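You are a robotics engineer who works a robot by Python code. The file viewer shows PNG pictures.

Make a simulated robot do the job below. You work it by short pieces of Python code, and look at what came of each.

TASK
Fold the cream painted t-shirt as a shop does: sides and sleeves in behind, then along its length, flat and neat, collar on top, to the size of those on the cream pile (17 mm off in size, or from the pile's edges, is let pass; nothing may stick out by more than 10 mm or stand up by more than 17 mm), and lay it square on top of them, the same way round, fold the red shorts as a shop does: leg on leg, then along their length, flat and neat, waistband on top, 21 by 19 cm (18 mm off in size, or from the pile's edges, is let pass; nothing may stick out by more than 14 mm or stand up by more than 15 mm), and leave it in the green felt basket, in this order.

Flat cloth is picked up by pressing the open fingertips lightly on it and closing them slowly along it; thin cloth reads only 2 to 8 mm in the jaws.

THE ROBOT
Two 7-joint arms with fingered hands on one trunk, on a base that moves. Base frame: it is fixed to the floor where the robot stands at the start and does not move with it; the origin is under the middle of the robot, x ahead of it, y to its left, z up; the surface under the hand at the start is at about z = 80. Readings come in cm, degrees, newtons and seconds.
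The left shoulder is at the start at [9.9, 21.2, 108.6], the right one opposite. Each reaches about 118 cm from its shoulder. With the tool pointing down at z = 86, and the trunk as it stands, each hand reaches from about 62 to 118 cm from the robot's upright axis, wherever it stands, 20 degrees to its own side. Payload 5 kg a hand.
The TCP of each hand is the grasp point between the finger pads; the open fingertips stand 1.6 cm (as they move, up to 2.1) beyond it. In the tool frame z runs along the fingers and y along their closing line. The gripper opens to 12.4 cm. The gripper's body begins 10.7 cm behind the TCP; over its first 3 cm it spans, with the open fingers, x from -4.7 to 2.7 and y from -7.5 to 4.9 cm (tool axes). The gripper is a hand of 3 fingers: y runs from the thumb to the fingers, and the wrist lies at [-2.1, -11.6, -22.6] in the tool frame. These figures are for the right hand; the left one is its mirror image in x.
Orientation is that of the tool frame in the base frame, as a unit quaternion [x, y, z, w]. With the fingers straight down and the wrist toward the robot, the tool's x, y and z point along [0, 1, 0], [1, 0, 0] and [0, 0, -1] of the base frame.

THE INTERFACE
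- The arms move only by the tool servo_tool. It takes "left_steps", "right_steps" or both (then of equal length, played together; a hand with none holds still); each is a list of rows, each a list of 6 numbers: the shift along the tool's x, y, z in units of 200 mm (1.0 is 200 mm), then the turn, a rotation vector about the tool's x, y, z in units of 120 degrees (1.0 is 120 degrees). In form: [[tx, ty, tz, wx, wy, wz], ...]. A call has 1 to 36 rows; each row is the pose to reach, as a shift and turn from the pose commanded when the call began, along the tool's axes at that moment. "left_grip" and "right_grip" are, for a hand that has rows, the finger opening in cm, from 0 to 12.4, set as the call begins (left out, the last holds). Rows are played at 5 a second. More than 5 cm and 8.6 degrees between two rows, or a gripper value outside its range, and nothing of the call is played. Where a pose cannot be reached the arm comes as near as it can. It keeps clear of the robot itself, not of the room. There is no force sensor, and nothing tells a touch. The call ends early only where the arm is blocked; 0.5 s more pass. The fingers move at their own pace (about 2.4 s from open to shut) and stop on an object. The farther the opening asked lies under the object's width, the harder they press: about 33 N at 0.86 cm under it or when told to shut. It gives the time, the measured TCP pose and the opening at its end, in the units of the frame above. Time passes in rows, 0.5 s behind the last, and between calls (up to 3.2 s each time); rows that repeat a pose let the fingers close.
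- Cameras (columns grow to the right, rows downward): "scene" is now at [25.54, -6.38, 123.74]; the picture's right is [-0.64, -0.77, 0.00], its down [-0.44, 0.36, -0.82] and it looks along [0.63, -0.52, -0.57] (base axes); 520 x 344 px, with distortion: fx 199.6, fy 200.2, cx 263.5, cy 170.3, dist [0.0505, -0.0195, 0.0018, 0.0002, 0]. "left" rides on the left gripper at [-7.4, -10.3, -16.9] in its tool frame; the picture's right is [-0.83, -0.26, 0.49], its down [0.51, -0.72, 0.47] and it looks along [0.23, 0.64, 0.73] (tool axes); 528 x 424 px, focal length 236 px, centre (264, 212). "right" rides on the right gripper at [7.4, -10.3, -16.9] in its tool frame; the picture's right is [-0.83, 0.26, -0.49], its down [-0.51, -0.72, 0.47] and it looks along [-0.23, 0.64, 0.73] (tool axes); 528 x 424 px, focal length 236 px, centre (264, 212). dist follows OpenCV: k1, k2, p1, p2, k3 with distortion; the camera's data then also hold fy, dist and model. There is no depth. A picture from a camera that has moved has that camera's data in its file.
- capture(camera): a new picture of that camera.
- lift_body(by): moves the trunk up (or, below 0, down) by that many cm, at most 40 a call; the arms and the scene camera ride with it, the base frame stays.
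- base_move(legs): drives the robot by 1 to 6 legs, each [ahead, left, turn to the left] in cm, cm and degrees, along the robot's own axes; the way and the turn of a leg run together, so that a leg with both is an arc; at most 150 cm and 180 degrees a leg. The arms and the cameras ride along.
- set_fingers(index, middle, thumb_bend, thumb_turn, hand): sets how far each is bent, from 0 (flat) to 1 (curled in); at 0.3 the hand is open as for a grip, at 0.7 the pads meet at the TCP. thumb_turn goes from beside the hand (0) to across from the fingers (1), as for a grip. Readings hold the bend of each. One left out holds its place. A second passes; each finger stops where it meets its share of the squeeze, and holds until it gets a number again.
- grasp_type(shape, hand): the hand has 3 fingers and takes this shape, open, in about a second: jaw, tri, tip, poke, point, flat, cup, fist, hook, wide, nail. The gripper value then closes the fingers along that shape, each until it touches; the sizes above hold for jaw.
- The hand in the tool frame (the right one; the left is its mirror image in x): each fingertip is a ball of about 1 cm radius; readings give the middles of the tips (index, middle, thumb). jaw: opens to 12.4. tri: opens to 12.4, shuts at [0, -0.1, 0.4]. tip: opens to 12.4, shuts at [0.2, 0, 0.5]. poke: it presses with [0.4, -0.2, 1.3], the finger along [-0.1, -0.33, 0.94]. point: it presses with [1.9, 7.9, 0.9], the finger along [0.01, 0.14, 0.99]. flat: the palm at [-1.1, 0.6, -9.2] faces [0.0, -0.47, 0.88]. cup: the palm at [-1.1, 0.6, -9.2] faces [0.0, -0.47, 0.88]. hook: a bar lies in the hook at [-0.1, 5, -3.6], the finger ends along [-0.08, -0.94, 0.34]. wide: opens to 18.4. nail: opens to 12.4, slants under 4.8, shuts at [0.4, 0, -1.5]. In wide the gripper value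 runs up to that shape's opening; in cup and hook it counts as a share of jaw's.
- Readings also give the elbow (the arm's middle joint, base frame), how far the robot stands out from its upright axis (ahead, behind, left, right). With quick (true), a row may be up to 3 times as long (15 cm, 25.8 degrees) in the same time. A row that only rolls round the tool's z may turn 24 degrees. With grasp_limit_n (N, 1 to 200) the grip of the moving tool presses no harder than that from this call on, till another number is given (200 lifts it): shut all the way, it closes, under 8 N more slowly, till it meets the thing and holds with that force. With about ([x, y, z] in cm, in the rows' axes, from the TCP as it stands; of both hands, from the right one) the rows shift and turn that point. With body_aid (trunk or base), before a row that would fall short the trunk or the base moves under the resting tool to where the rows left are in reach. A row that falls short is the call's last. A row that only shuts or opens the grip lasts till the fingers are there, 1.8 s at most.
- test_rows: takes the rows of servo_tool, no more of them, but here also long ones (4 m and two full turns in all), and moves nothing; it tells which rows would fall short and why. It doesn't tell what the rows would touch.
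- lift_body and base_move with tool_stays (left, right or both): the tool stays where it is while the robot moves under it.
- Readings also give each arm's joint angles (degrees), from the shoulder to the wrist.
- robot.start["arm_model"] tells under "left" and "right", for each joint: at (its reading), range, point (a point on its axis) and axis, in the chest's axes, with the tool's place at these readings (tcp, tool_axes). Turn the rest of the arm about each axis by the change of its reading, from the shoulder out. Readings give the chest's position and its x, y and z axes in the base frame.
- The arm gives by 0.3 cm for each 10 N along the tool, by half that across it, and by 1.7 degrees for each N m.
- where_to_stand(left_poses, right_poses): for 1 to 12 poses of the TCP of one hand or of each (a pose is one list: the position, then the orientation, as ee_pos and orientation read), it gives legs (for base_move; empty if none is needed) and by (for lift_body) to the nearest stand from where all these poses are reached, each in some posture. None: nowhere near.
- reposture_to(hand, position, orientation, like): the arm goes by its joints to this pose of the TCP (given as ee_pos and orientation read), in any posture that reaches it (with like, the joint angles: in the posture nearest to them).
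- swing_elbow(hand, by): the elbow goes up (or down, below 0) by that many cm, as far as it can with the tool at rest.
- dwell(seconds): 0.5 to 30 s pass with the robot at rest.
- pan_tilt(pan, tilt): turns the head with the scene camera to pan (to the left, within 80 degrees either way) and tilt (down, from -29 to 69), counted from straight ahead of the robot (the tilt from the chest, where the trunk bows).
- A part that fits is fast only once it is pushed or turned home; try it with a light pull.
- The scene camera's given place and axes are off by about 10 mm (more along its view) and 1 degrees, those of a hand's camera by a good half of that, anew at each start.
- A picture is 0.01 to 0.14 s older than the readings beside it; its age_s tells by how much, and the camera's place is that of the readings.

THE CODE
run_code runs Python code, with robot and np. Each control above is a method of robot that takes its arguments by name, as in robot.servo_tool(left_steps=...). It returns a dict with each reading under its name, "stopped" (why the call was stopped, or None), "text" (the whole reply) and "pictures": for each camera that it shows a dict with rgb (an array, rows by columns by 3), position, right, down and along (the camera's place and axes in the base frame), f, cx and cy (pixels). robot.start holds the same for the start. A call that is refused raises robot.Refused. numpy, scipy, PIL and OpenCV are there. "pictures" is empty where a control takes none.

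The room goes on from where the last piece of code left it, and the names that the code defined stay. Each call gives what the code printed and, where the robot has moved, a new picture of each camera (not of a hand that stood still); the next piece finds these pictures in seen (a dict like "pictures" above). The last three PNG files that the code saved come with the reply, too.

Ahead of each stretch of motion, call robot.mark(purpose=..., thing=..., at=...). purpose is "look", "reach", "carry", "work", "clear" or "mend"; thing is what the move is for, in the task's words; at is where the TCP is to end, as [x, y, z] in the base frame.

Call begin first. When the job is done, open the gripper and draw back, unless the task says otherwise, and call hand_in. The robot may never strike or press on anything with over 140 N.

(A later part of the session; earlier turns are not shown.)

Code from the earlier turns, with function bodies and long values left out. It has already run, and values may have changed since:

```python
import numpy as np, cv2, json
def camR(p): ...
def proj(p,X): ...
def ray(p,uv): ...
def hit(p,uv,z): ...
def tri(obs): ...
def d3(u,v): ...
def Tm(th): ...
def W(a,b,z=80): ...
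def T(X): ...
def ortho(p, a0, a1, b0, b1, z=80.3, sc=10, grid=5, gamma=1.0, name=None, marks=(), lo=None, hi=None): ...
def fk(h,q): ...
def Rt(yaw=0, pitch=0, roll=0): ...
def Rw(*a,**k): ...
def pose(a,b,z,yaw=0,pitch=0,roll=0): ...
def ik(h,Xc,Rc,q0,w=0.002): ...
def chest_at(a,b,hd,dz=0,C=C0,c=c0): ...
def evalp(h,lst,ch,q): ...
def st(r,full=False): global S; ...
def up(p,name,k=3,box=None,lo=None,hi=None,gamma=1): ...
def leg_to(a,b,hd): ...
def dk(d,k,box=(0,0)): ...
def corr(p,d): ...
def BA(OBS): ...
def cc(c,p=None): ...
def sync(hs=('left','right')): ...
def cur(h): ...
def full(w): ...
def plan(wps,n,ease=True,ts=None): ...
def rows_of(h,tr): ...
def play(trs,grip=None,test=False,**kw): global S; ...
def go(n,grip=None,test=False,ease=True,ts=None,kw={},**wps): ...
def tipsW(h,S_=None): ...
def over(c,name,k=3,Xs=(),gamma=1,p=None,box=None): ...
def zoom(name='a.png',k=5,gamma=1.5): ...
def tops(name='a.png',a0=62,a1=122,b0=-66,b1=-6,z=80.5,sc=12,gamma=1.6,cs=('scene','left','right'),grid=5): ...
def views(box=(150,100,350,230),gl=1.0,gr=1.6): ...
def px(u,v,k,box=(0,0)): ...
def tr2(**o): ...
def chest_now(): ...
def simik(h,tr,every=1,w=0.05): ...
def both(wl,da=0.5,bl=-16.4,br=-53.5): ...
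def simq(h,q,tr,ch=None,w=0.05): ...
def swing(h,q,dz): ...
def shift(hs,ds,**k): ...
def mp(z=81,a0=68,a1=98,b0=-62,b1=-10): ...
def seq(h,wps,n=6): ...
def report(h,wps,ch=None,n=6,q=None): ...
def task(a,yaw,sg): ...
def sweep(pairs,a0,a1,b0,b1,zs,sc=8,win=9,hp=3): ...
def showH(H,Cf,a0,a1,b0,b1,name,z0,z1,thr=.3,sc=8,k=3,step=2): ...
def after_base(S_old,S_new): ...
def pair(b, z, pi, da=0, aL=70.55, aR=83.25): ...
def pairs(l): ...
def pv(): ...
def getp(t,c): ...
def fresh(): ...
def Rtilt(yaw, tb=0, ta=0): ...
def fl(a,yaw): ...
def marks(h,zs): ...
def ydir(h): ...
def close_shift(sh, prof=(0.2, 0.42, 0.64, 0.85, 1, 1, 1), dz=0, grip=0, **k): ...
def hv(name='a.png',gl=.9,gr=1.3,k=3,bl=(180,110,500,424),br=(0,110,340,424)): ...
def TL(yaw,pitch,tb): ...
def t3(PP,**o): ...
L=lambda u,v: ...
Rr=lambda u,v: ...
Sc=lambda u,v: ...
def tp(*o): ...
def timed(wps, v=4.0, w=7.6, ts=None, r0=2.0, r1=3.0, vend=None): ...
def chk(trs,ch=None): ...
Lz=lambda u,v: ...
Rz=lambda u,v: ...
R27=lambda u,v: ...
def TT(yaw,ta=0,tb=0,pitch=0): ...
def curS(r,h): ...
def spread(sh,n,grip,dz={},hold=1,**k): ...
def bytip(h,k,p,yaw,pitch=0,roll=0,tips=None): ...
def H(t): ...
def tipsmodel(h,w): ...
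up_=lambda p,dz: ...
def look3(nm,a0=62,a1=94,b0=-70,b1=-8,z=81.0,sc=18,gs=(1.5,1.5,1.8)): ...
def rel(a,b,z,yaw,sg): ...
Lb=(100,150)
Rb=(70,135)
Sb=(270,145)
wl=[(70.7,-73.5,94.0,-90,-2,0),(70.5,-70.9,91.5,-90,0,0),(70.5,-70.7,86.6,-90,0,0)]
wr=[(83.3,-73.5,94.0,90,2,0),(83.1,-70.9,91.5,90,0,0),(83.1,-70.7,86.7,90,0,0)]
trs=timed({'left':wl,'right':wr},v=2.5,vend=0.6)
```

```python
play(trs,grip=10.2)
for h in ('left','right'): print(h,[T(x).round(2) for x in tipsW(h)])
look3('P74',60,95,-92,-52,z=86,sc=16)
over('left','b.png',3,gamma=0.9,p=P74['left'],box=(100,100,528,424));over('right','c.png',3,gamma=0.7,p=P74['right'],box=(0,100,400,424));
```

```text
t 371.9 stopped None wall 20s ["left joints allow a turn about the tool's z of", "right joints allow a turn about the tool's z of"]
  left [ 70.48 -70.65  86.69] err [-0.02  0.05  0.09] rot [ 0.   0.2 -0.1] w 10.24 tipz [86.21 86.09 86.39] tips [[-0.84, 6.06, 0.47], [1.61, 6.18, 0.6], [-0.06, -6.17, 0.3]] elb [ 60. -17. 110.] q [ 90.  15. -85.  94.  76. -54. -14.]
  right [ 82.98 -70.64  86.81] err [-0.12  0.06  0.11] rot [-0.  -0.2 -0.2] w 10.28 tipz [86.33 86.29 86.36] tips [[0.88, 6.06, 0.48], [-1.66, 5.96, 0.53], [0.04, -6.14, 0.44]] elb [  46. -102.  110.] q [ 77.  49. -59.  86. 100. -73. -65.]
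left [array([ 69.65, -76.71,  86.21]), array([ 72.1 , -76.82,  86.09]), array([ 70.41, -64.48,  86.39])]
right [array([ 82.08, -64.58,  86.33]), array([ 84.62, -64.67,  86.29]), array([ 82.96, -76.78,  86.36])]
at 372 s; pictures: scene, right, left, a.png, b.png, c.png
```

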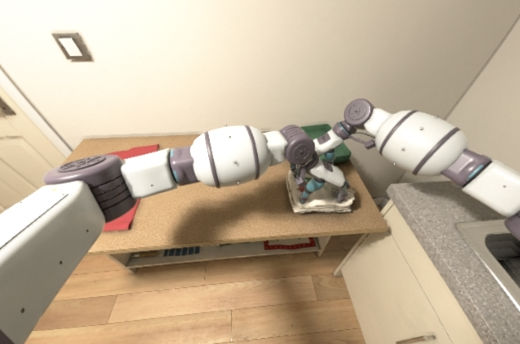

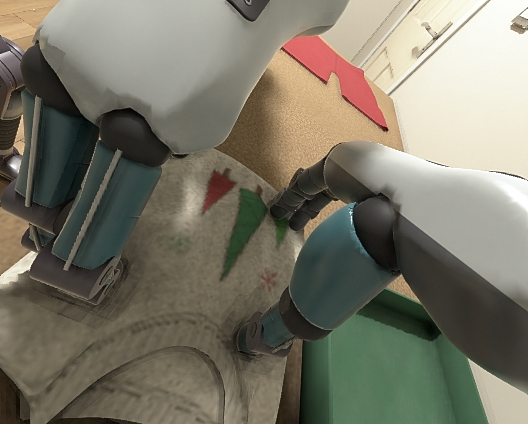

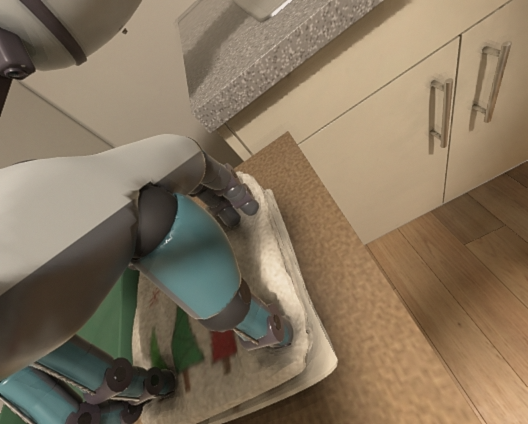

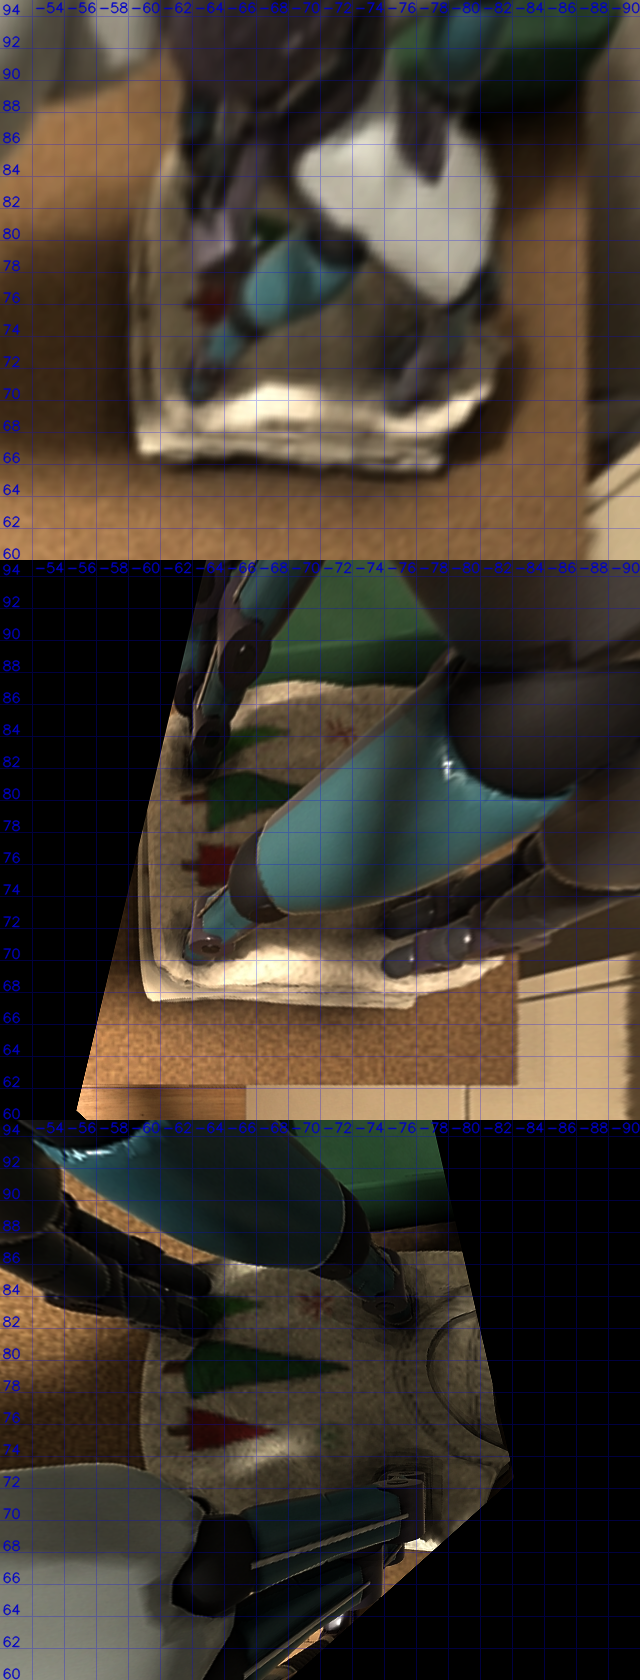

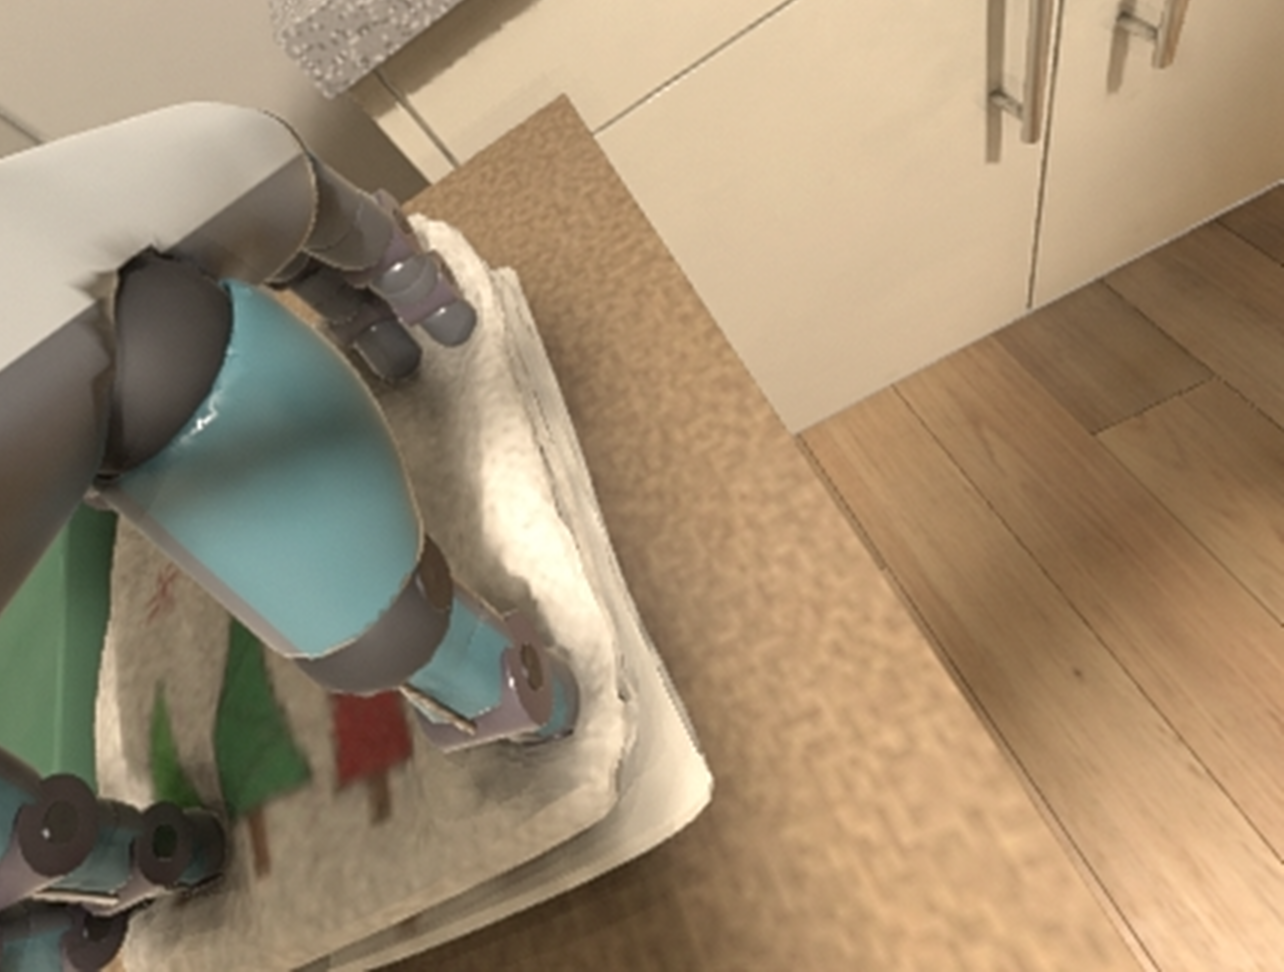

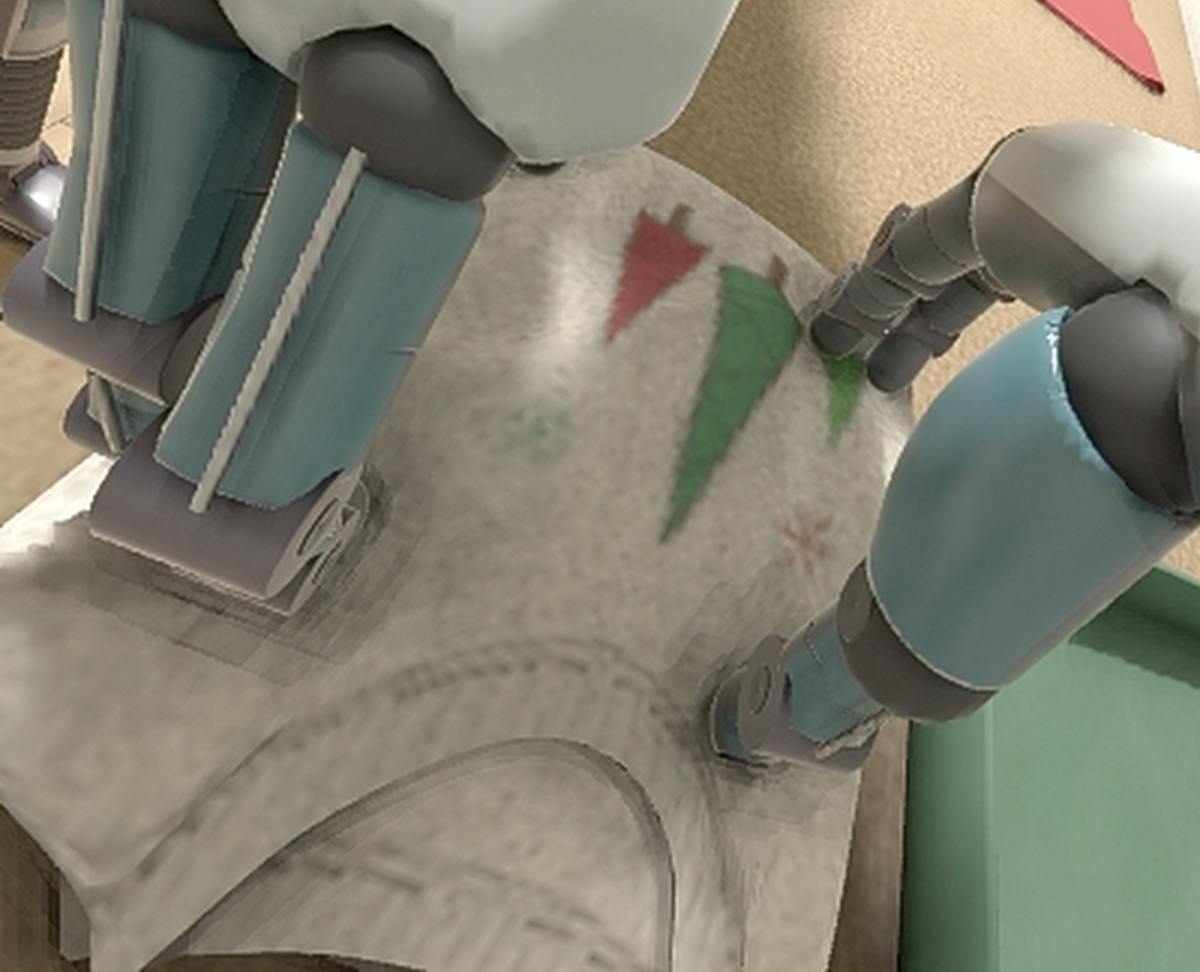

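```python
shift(('left','right'),[(0,0.05,-0.2),(0,0.3,-0.25),(0,0.6,-0.25),(0,0.85,-0.25),(0,0.9,-0.25)])
for h in ('left','right'): print(h,[T(x).round(2) for x in tipsW(h)])
look3('P75',60,95,-92,-52,z=86,sc=16)
over('left','b.png',3,gamma=0.9,p=P75['left'],box=(100,100,528,424));
```

```text
t 373.6 stopped None wall 29s ["left joints allow a turn about the tool's z of", "right joints allow a turn about the tool's z of"]
  left [ 70.48 -69.8   86.76] err [-0.02  0.    0.41] rot [0.2 0.3 0. ] w 10.03 tipz [86.13 86.17 86.22] tips [[-0.73, 5.27, 0.61], [1.43, 5.81, 0.58], [-0.02, -5.4, 0.56]] elb [ 60. -15. 111.] q [ 89.  16. -85.  95.  76. -54. -15.]
  right [ 82.81 -69.82  86.56] err [-0.29 -0.02  0.11] rot [-0.1 -0.3 -0.2] w 10.22 tipz [86.08 86.07 86.11] tips [[0.85, 6.1, 0.48], [-1.6, 6.17, 0.51], [0.04, -6.14, 0.44]] elb [  46. -102.  110.] q [ 76.  48. -59.  86. 100. -72. -64.]
left [array([ 69.75, -75.06,  86.13]), array([ 71.91, -75.61,  86.17]), array([ 70.46, -64.39,  86.22])]
right [array([ 81.94, -63.72,  86.08]), array([ 84.39, -63.65,  86.07]), array([ 82.79, -75.96,  86.11])]
at 374 s; pictures: scene, right, left, a.png, b.png
```

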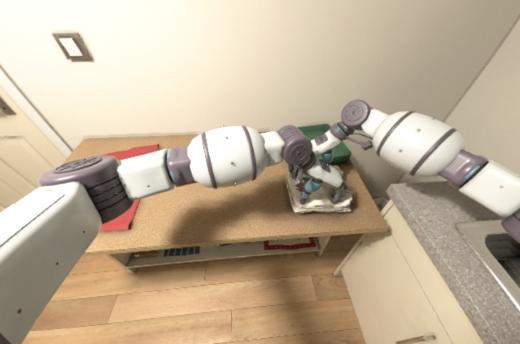

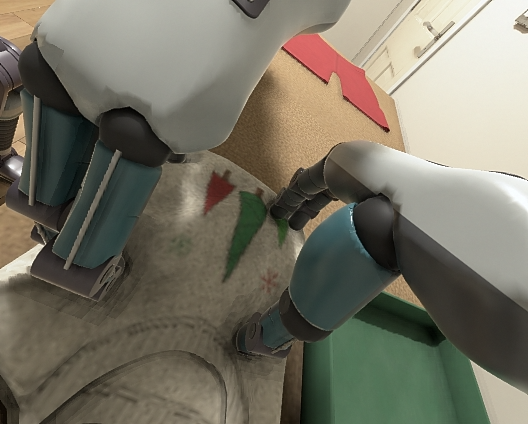

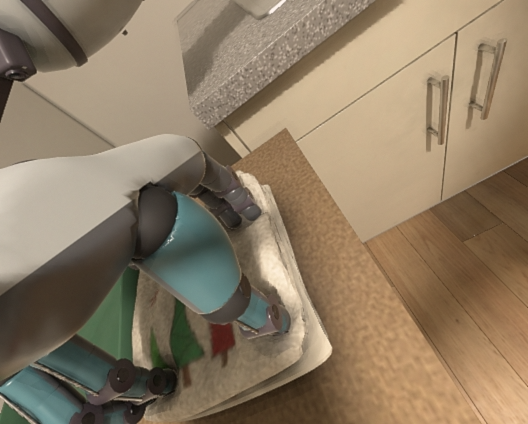

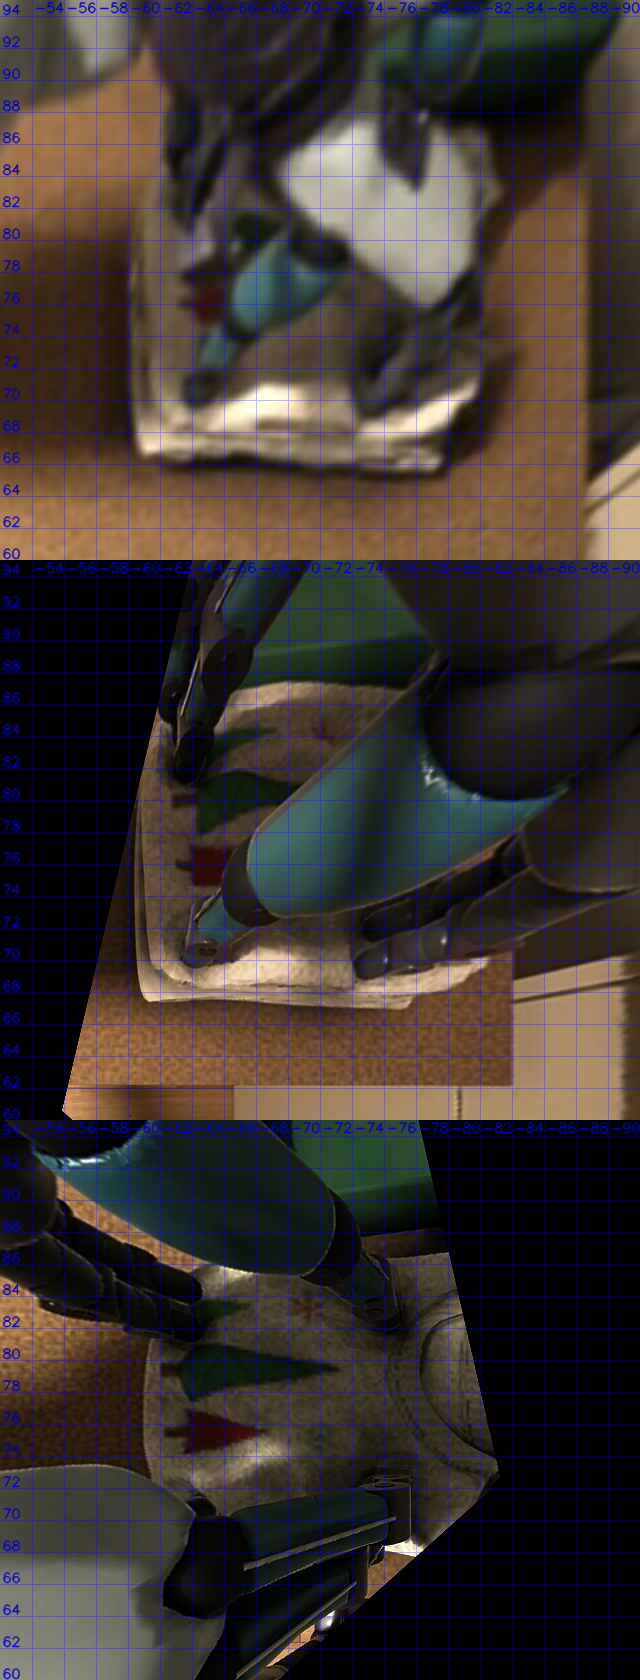

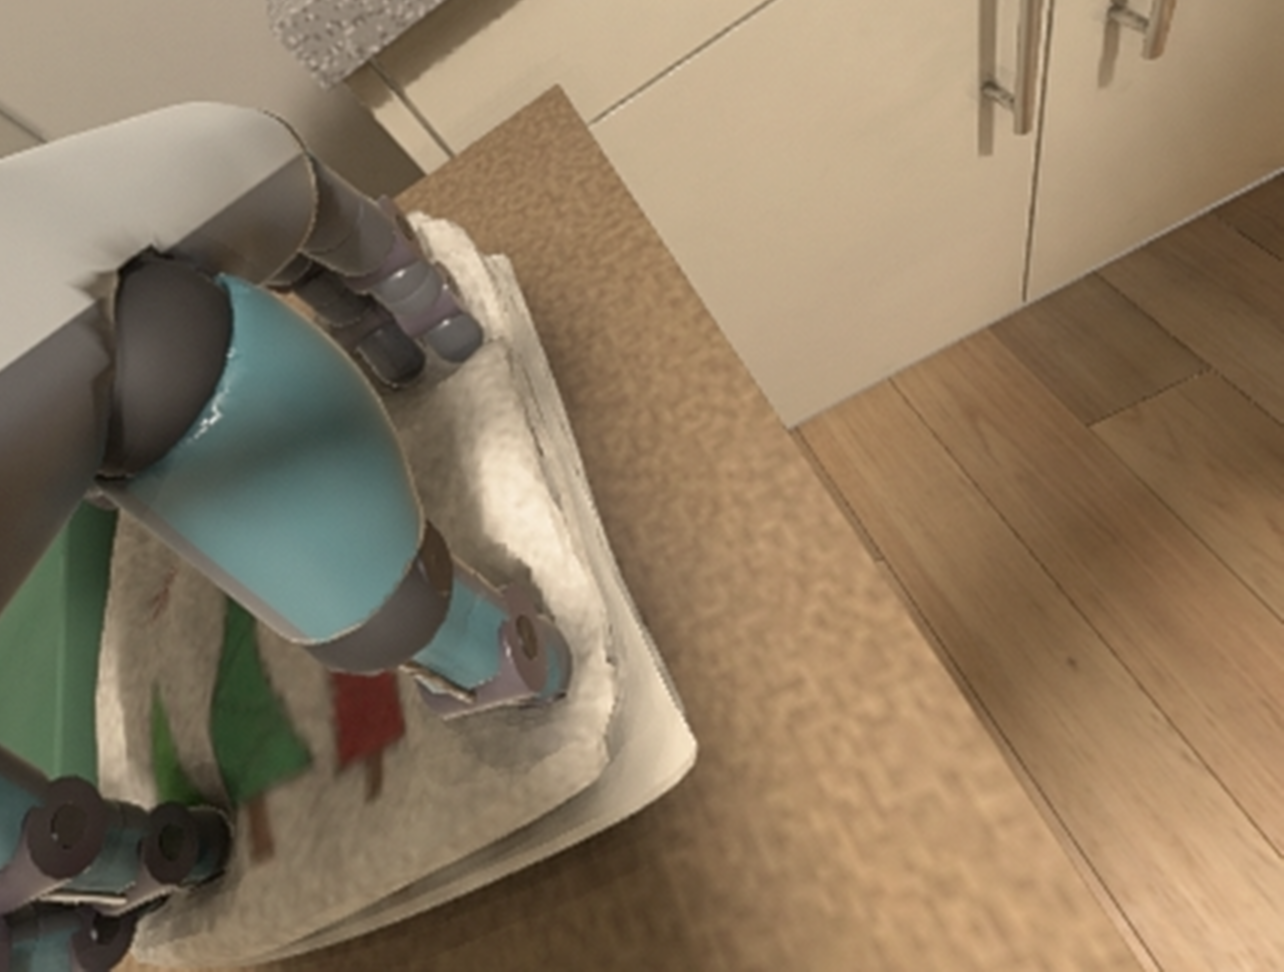

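```python
robot.mark(purpose='clear',thing='cream t-shirt',at=[float(x) for x in W(83.1,-69.5,96)])
shift(('left','right'),[(0,0.1,0.25),(0,0.2,0.55),(0,0.25,1.0),(0,0.25,1.8),(0,0.25,3.2),(0,0.25,5.2),(0,0.25,7.4),(0,0.25,9.0),(0,0.25,9.6)])
look3('P76',60,95,-92,-52,z=86.5,sc=16)
over('left','b.png',4,gamma=0.9,p=P76['left'],box=(130,170,430,424));over('right','c.png',4,gamma=0.7,p=P76['right'],box=(50,140,350,424));
```

```text
t 376.0 stopped None wall 27s ["left joints allow a turn about the tool's z of", "right joints allow a turn about the tool's z of"]
  left [ 70.46 -69.59  95.95] err [-0.04 -0.04  0.  ] rot [0.  0.2 0. ] w 10.09 tipz [95.49 95.45 95.63] tips [[-0.9, 6.11, 0.45], [1.53, 6.14, 0.5], [-0.03, -6.1, 0.32]] elb [ 62. -15. 115.] q [ 95.  16. -82.  99.  80. -59. -11.]
  right [ 82.95 -69.53  95.96] err [-0.15  0.02 -0.09] rot [ 0.2 -0.  -0.3] w 10.21 tipz [95.46 95.43 95.64] tips [[0.85, 6.1, 0.48], [-1.6, 6.17, 0.51], [0.03, -6.19, 0.34]] elb [  47. -103.  113.] q [ 82.  50. -57.  90. 102. -78. -58.]
at 376 s; pictures: scene, right, left, a.png, b.png, c.png
```

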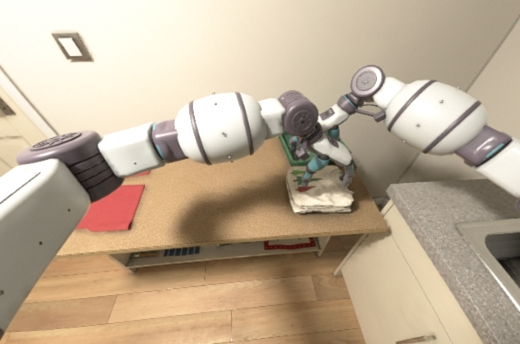

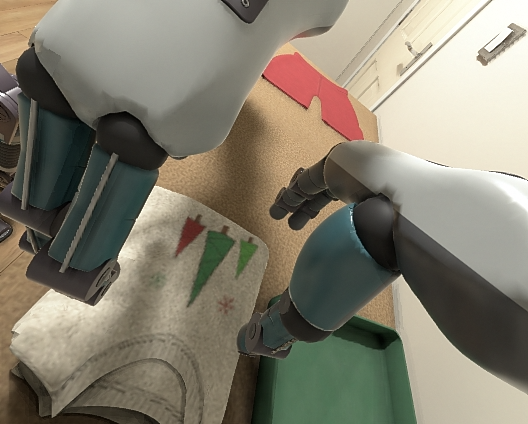

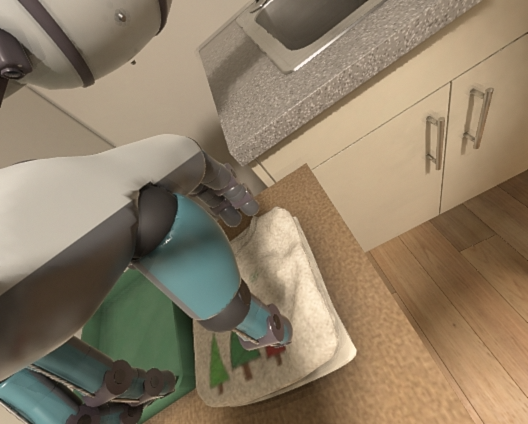

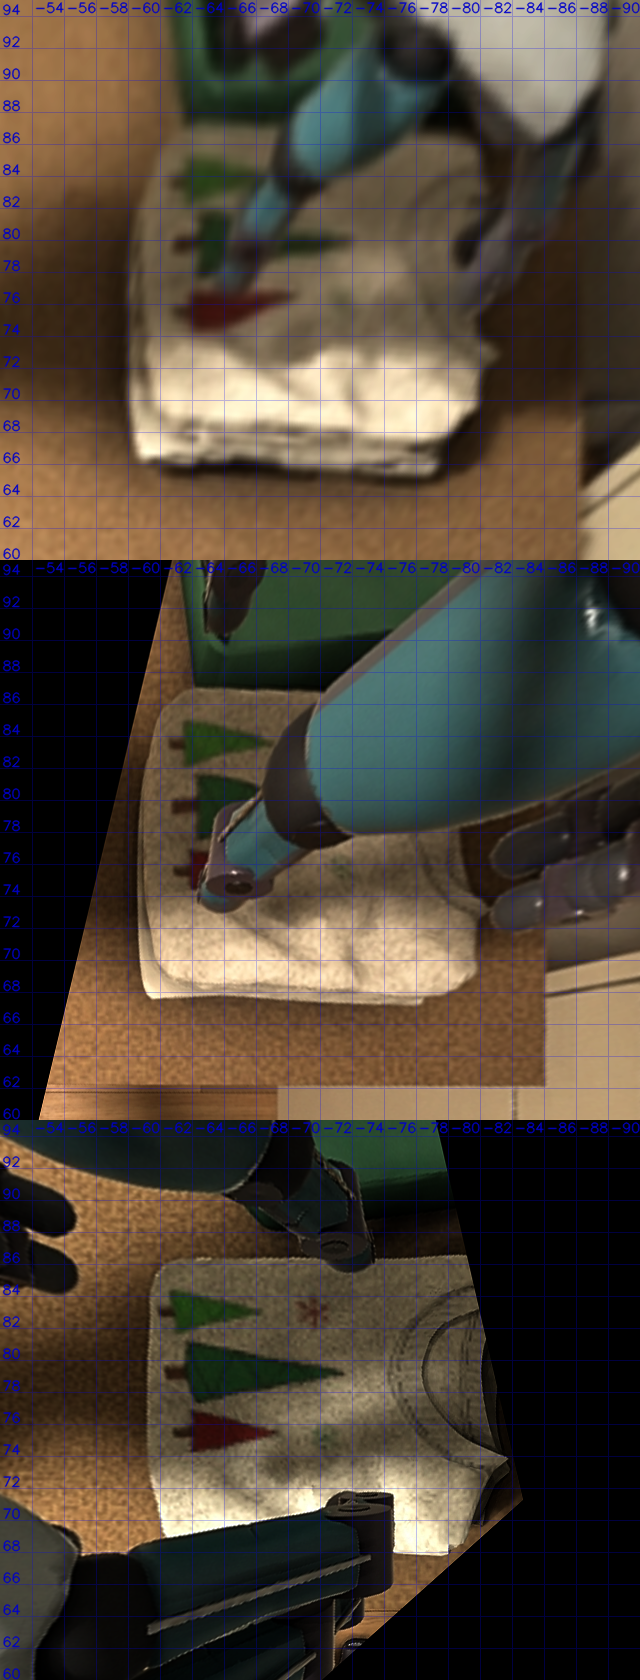

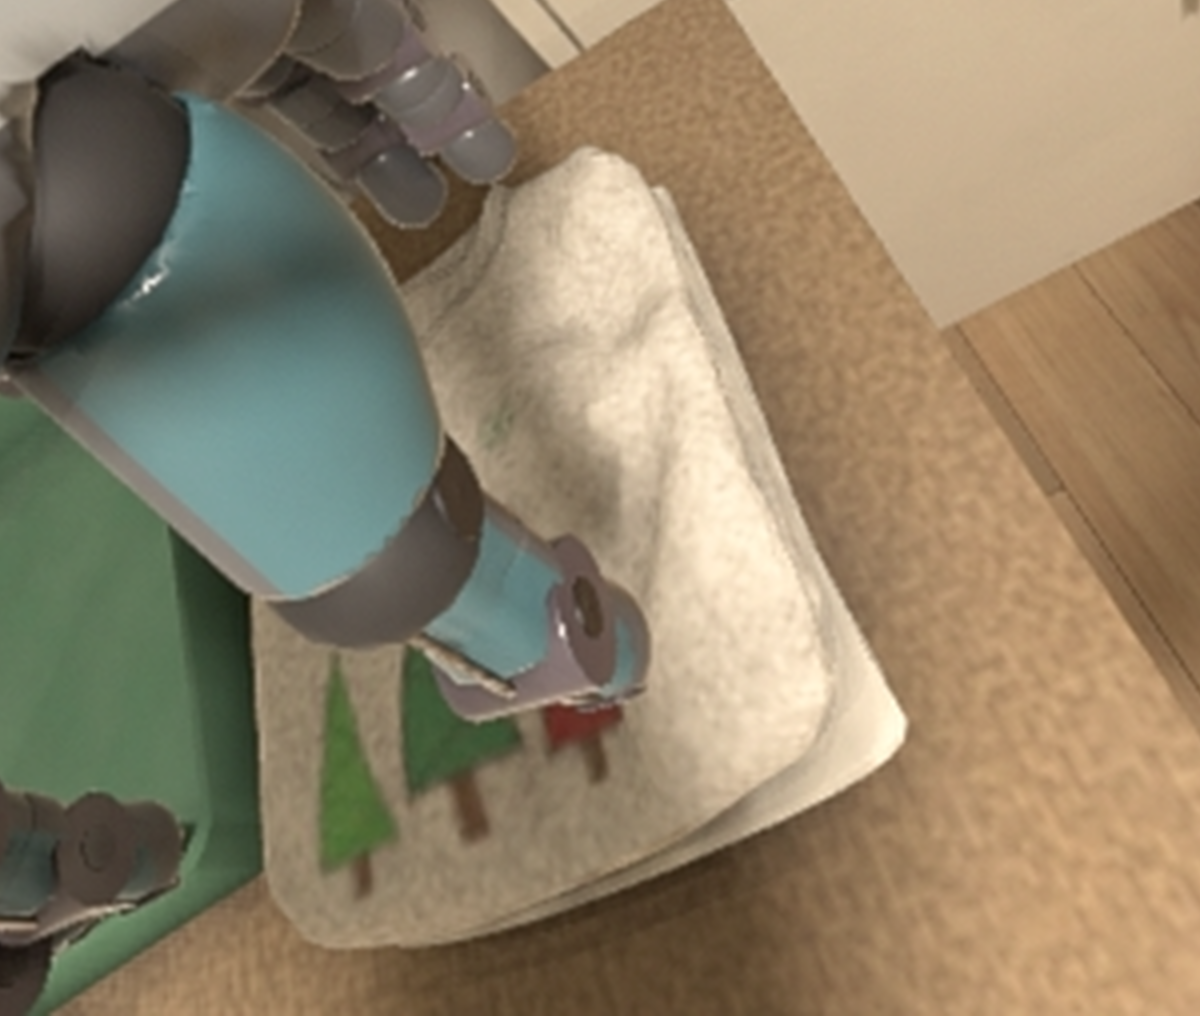

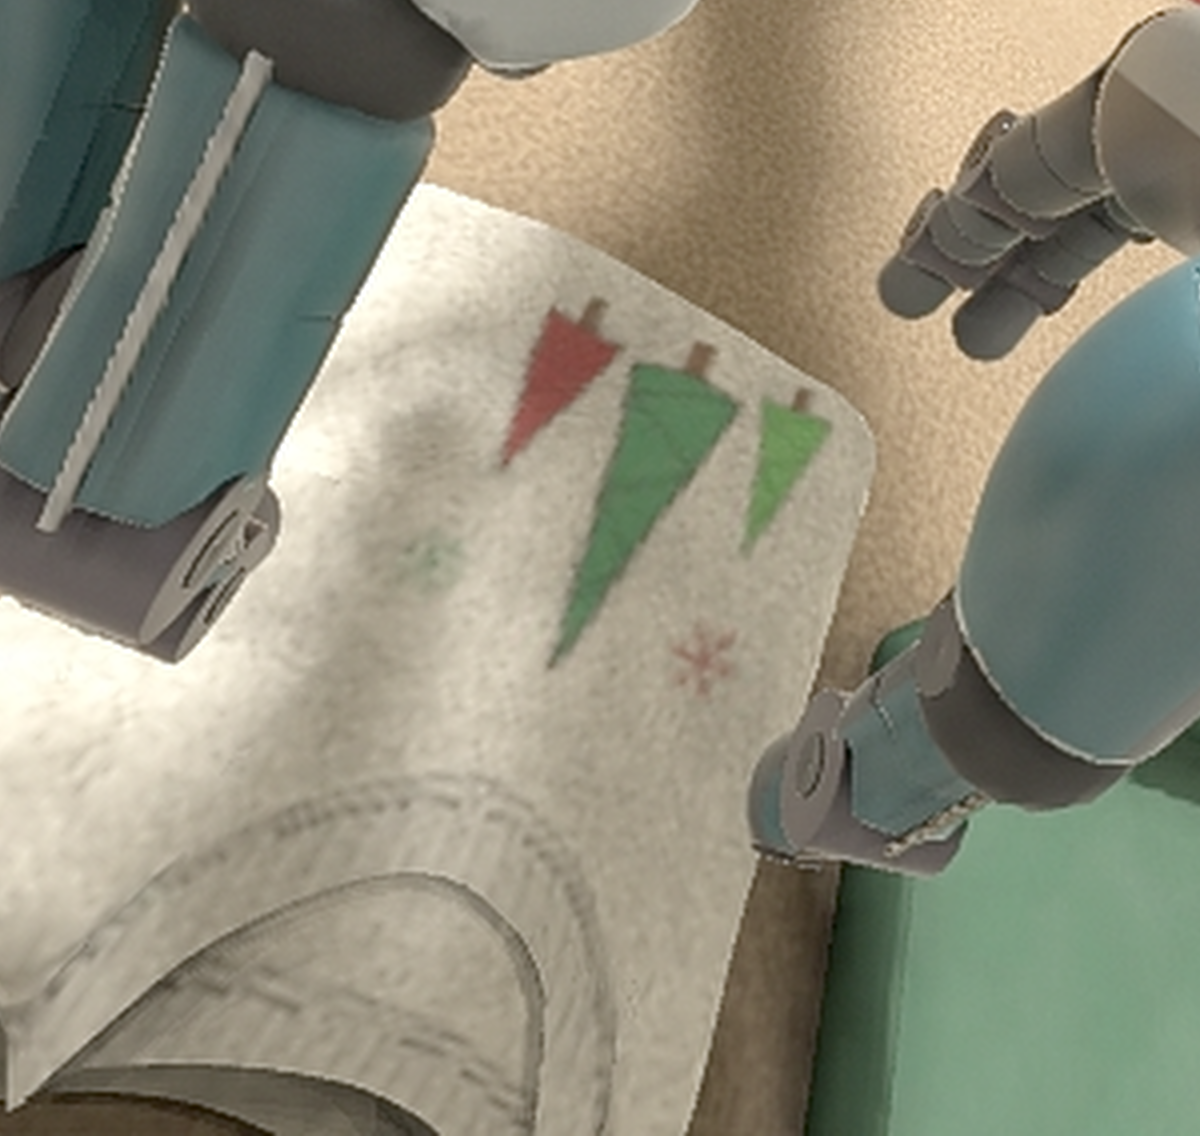

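```python
Lb=(130,170);Rb=(50,140)
for nm,l,r in [('red trunk',(599,781),(598,299)),('dg trunk',(477,840),(705,346)),('lg trunk',(363,896),(804,390)),('lg base far',(322,872),(832,424)),('lg base near',(398,838),(762,400)),('dg base far',(411,798),(739,405)),('dg base near',(522,746),(633,365)),('lg tip',(336,655),(745,556)),('green star',(497,425),(428,563)),('collar near',(497,186),(11,1110))]:
    print(nm,tp((P76,'left',px(*l,4,Lb)),(P76,'right',px(*r,4,Rb))))
```

```text
red trunk ([75.45, -62.89, 86.6], [[0.6, -0.8], [0.8, -0.1]])
dg trunk ([79.15, -62.7, 87.01], [[0.6, -0.7], [0.7, -0.1]])
lg trunk ([82.76, -62.51, 87.37], [[0.7, -0.7], [0.6, -0.1]])
lg base far ([83.95, -63.35, 87.6], [[0.1, -0.1], [0.1, -0.0]])
lg base near ([81.61, -63.47, 87.05], [[0.5, -0.6], [0.6, -0.1]])
dg base far ([80.9, -64.19, 87.22], [[0.3, -0.3], [0.3, -0.1]])
dg base near ([77.42, -64.38, 86.59], [[0.6, -0.8], [0.8, -0.1]])
lg tip ([82.81, -68.67, 87.29], [[-0.0, 0.0], [-0.0, 0.0]])
green star ([75.13, -72.72, 87.71], [[0.1, -0.1], [0.2, -0.0]])
collar near ([73.78, -84.03, 84.66], [[-0.1, 0.1], [-0.3, 0.1]])
at 376 s; pictures: none, as the robot has not moved
```

```python
Hh,Cf=sweep([cc('left',P76['left']),cc('right',P76['right'])],64,90,-87,-57,np.arange(83,90.5,0.1),sc=10,win=13,hp=3)
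showH(Hh,Cf,64,90,-87,-57,'a.png',84,89.5,thr=.3,sc=10,k=3,step=2)
Hh,Cf=sweep([cc('left',P73['left']),cc('right',P73['right'])],64,90,-87,-57,np.arange(83,90.5,0.1),sc=10,win=13,hp=3)
showH(Hh,Cf,64,90,-87,-57,'b.png',84,89.5,thr=.3,sc=10,k=3,step=2)
over('scene','c.png',12,gamma=1.0,p=P76['scene'],box=(270,145,380,225));
```

```text
at 376 s; pictures: a.png, b.png, c.png
```

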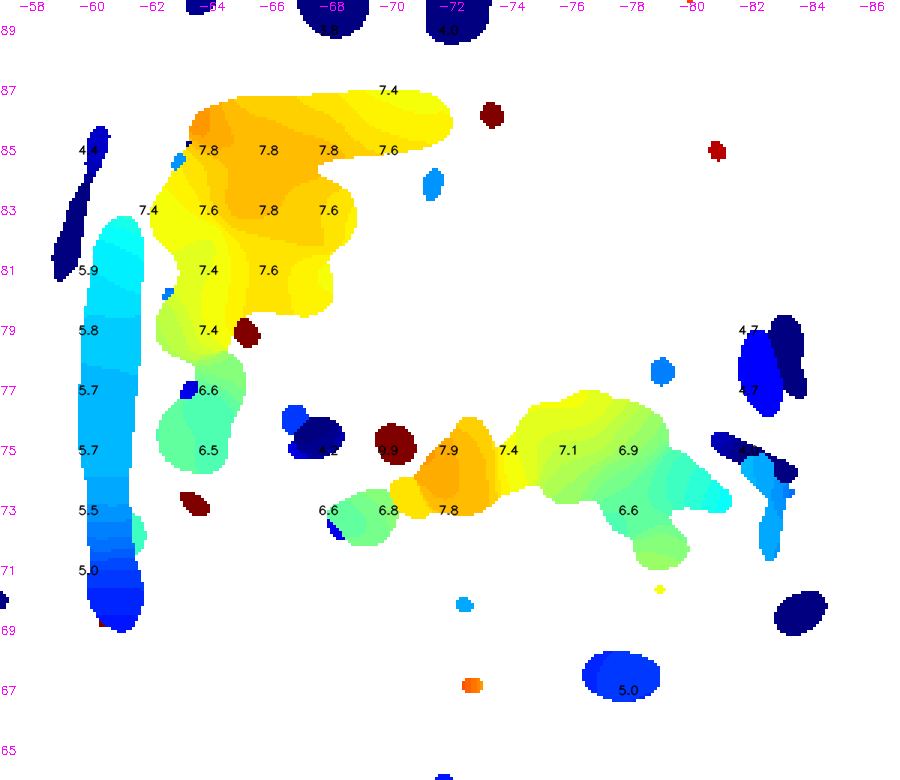

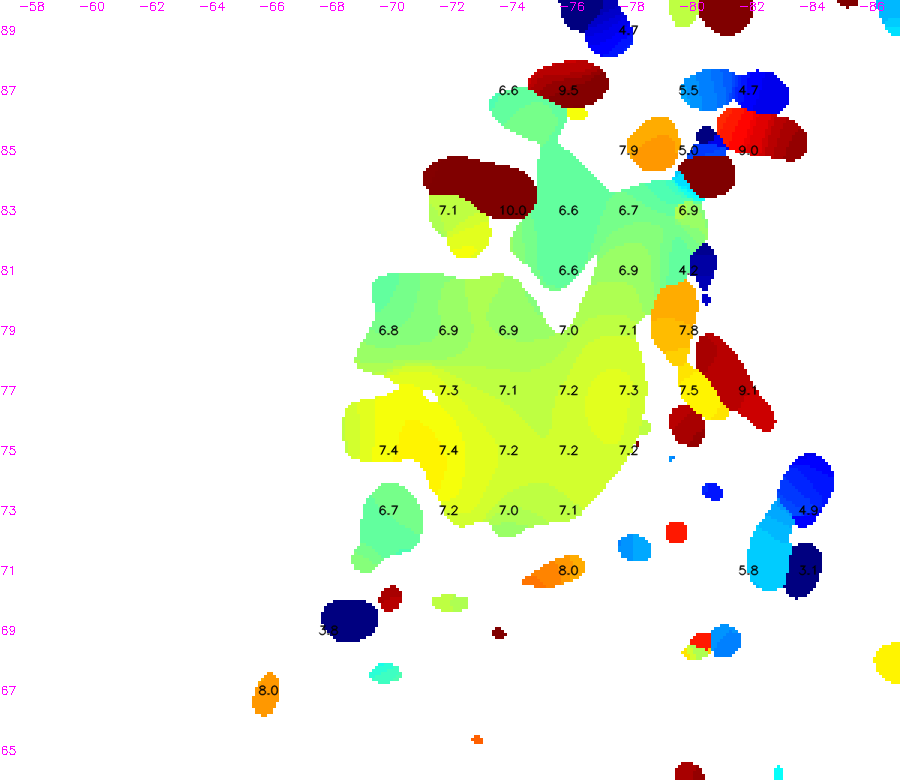

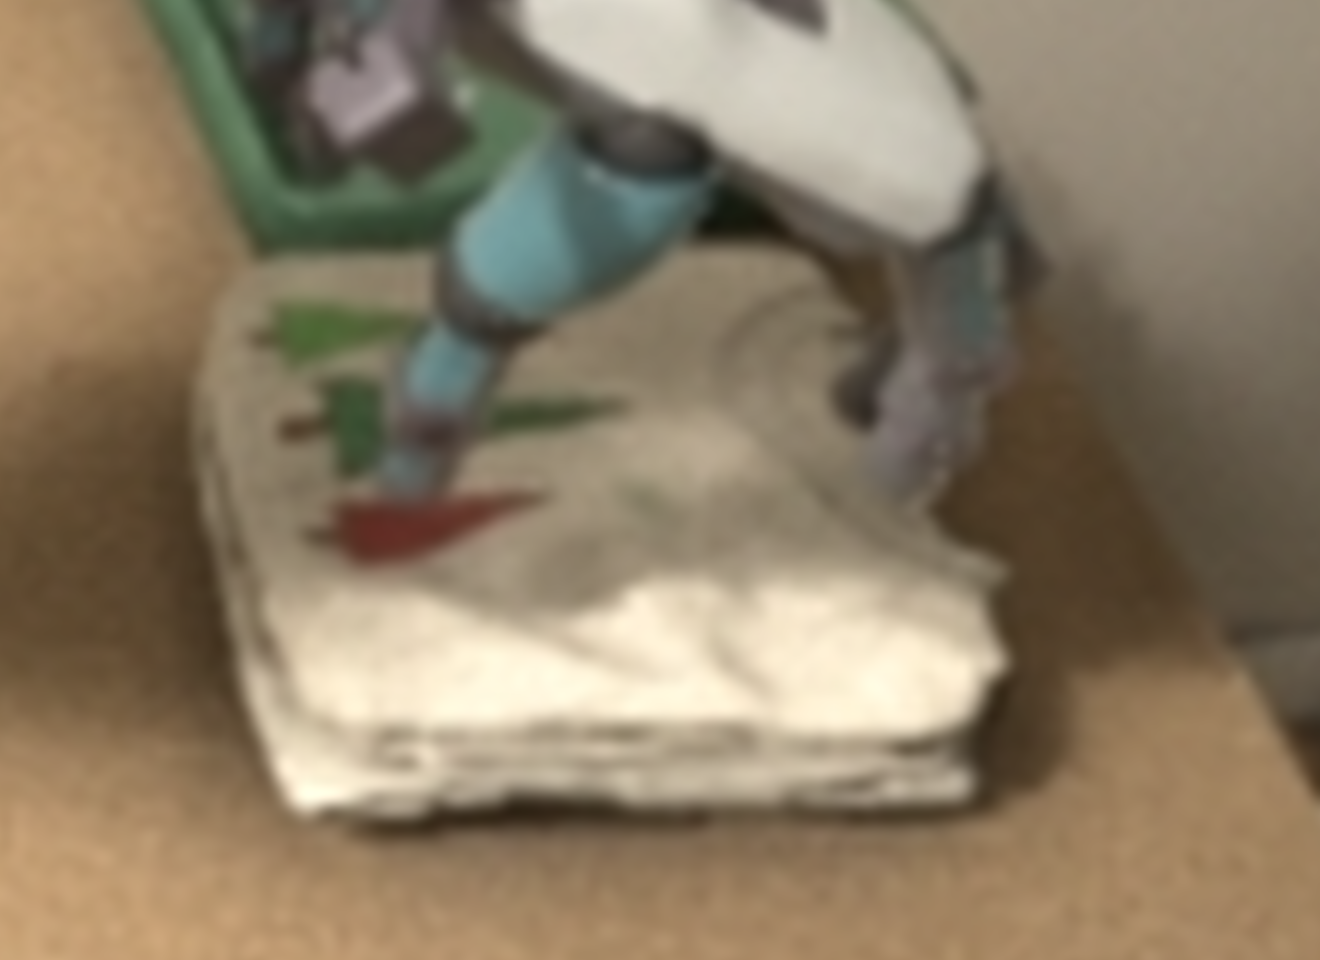

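```python
def pinpose(h,a,bpin,zpin,zstr,w,roll=0):
    # pin digit on the -b side, stroking digit on the +b side
    d=2+w+0.05
    tp_=np.array(tipsmodel(h,w)); yaw=-90 if h=='left' else 90
    kp,ks=('f','t') if h=='left' else ('t','f')
    g={'f':(tp_[0]+tp_[1])/2,'t':tp_[2]}
    best=min(np.arange(-25,25,.1),key=lambda p:abs((Rt(yaw,p,roll)@(g[ks]-g[kp]))[2]-(zstr-zpin)))
    P_=np.array(bytip(h,kp,(a,bpin,zpin),yaw,best,roll,tips=tp_)); P_[0]=a
    return P_
for al,ar in ((72.6,83.9),(72.3,84.0),(72.0,84.0)):
    pl=pinpose('left',al,-76.9,86.45,86.85,1.0); pr=pinpose('right',ar,-76.9,86.35,86.75,1.0)
    trs=timed({'left':[up_(pl,4.5),tuple(pl)],'right':[up_(pr,4.5),tuple(pr)]},v=2.0,vend=0.6)
    print(pl.round(2),pr.round(2),len(trs['left'])); play(trs,test=True)
```

```text
[ 72.6  -75.45  87.06 -90.    -5.1    0.  ] [ 83.9  -75.43  86.96  90.    10.     0.  ] 11
every row is in reach
left fingertips at the last pose, as now bent (base frame): [[33.3, -103.3, 86.0], [35.5, -104.3, 86.0], [39.0, -92.5, 87.3]]
right fingertips at the last pose, as now bent (base frame): [[48.4, -96.7, 87.5], [50.7, -97.6, 87.6], [44.4, -108.1, 85.6]]
[ 72.3  -75.45  87.06 -90.    -5.1    0.  ] [ 84.   -75.43  86.96  90.    10.     0.  ] 11
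every row is in reach
left fingertips at the last pose, as now bent (base frame): [[33.0, -103.2, 86.0], [35.2, -104.1, 86.0], [38.7, -92.4, 87.3]]
right fingertips at the last pose, as now bent (base frame): [[48.5, -96.7, 87.5], [50.8, -97.6, 87.6], [44.5, -108.1, 85.6]]
[ 72.   -75.45  87.06 -90.    -5.1    0.  ] [ 84.   -75.43  86.96  90.    10.     0.  ] 11
every row is in reach
left fingertips at the last pose, as now bent (base frame): [[32.8, -103.1, 86.0], [35.0, -104.0, 86.0], [38.4, -92.3, 87.3]]
right fingertips at the last pose, as now bent (base frame): [[48.5, -96.7, 87.5], [50.8, -97.6, 87.6], [44.5, -108.1, 85.6]]
at 376 s; pictures: scene
```

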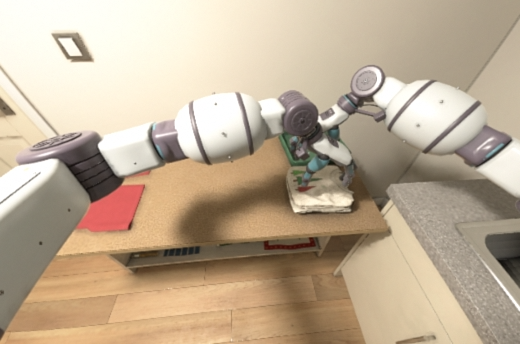

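```python
AL,AR=72.2,84.0
pl=pinpose('left',AL,-76.9,86.45,86.85,1.0); pr=pinpose('right',AR,-76.9,86.35,86.75,1.0)
robot.mark(purpose='work',thing='cream t-shirt',at=[float(x) for x in W(*pl[:3])])
trs=timed({'left':[up_(pl,4.5),tuple(pl)],'right':[up_(pr,4.5),tuple(pr)]},v=1.6,vend=0.6)
print(len(trs['left'])); chk(trs); play(trs,grip=1.0)
for h in ('left','right'): print(h,[T(x).round(2) for x in tipsW(h)])
look3('P77',60,95,-92,-52,z=86.5,sc=16)
```

```text
12
left 12 rows; maxstep 2.0 |q6|min 58.0 err 0.0 marg 30.0 end [ 92.   7. -86.  86.  77. -58. -14.] elb [ 62. -23. 112.]
right 12 rows; maxstep 3.0 |q6|min 75.0 err 0.0 marg 37.0 end [ 73.  50. -53.  78. 111. -75. -77.] elb [  44. -103.  109.]
t 379.1 stopped None wall 18s ["left joints allow a turn about the tool's z of", "right joints allow a turn about the tool's z of"]
  left [ 72.27 -75.43  87.24] err [0.07 0.02 0.18] rot [ 0.2 -0.   0.1] w 0.67 tipz [86.77 86.75 87.13] tips [[-0.82, 1.08, 0.37], [1.55, 1.18, 0.38], [0.04, -1.16, 0.22]] elb [ 62. -23. 112.] q [ 92.   7. -86.  85.  77. -59. -14.]
  right [ 83.81 -75.38  86.92] err [-0.19  0.05 -0.04] rot [ 0.2  0.1 -0.2] w 1.02 tipz [86.71 86.65 86.22] tips [[0.85, 1.33, 0.44], [-1.6, 1.37, 0.51], [0.05, -1.48, 0.45]] elb [  43. -103.  109.] q [ 72.  50. -53.  78. 111. -75. -77.]
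left [array([ 71.45, -76.47,  86.77]), array([ 73.82, -76.57,  86.75]), array([ 72.31, -74.25,  87.13])]
right [array([ 82.95, -74.  ,  86.71]), array([ 85.4 , -73.94,  86.65]), array([ 83.77, -76.76,  86.22])]
at 379 s; pictures: scene, right, left, a.png
```

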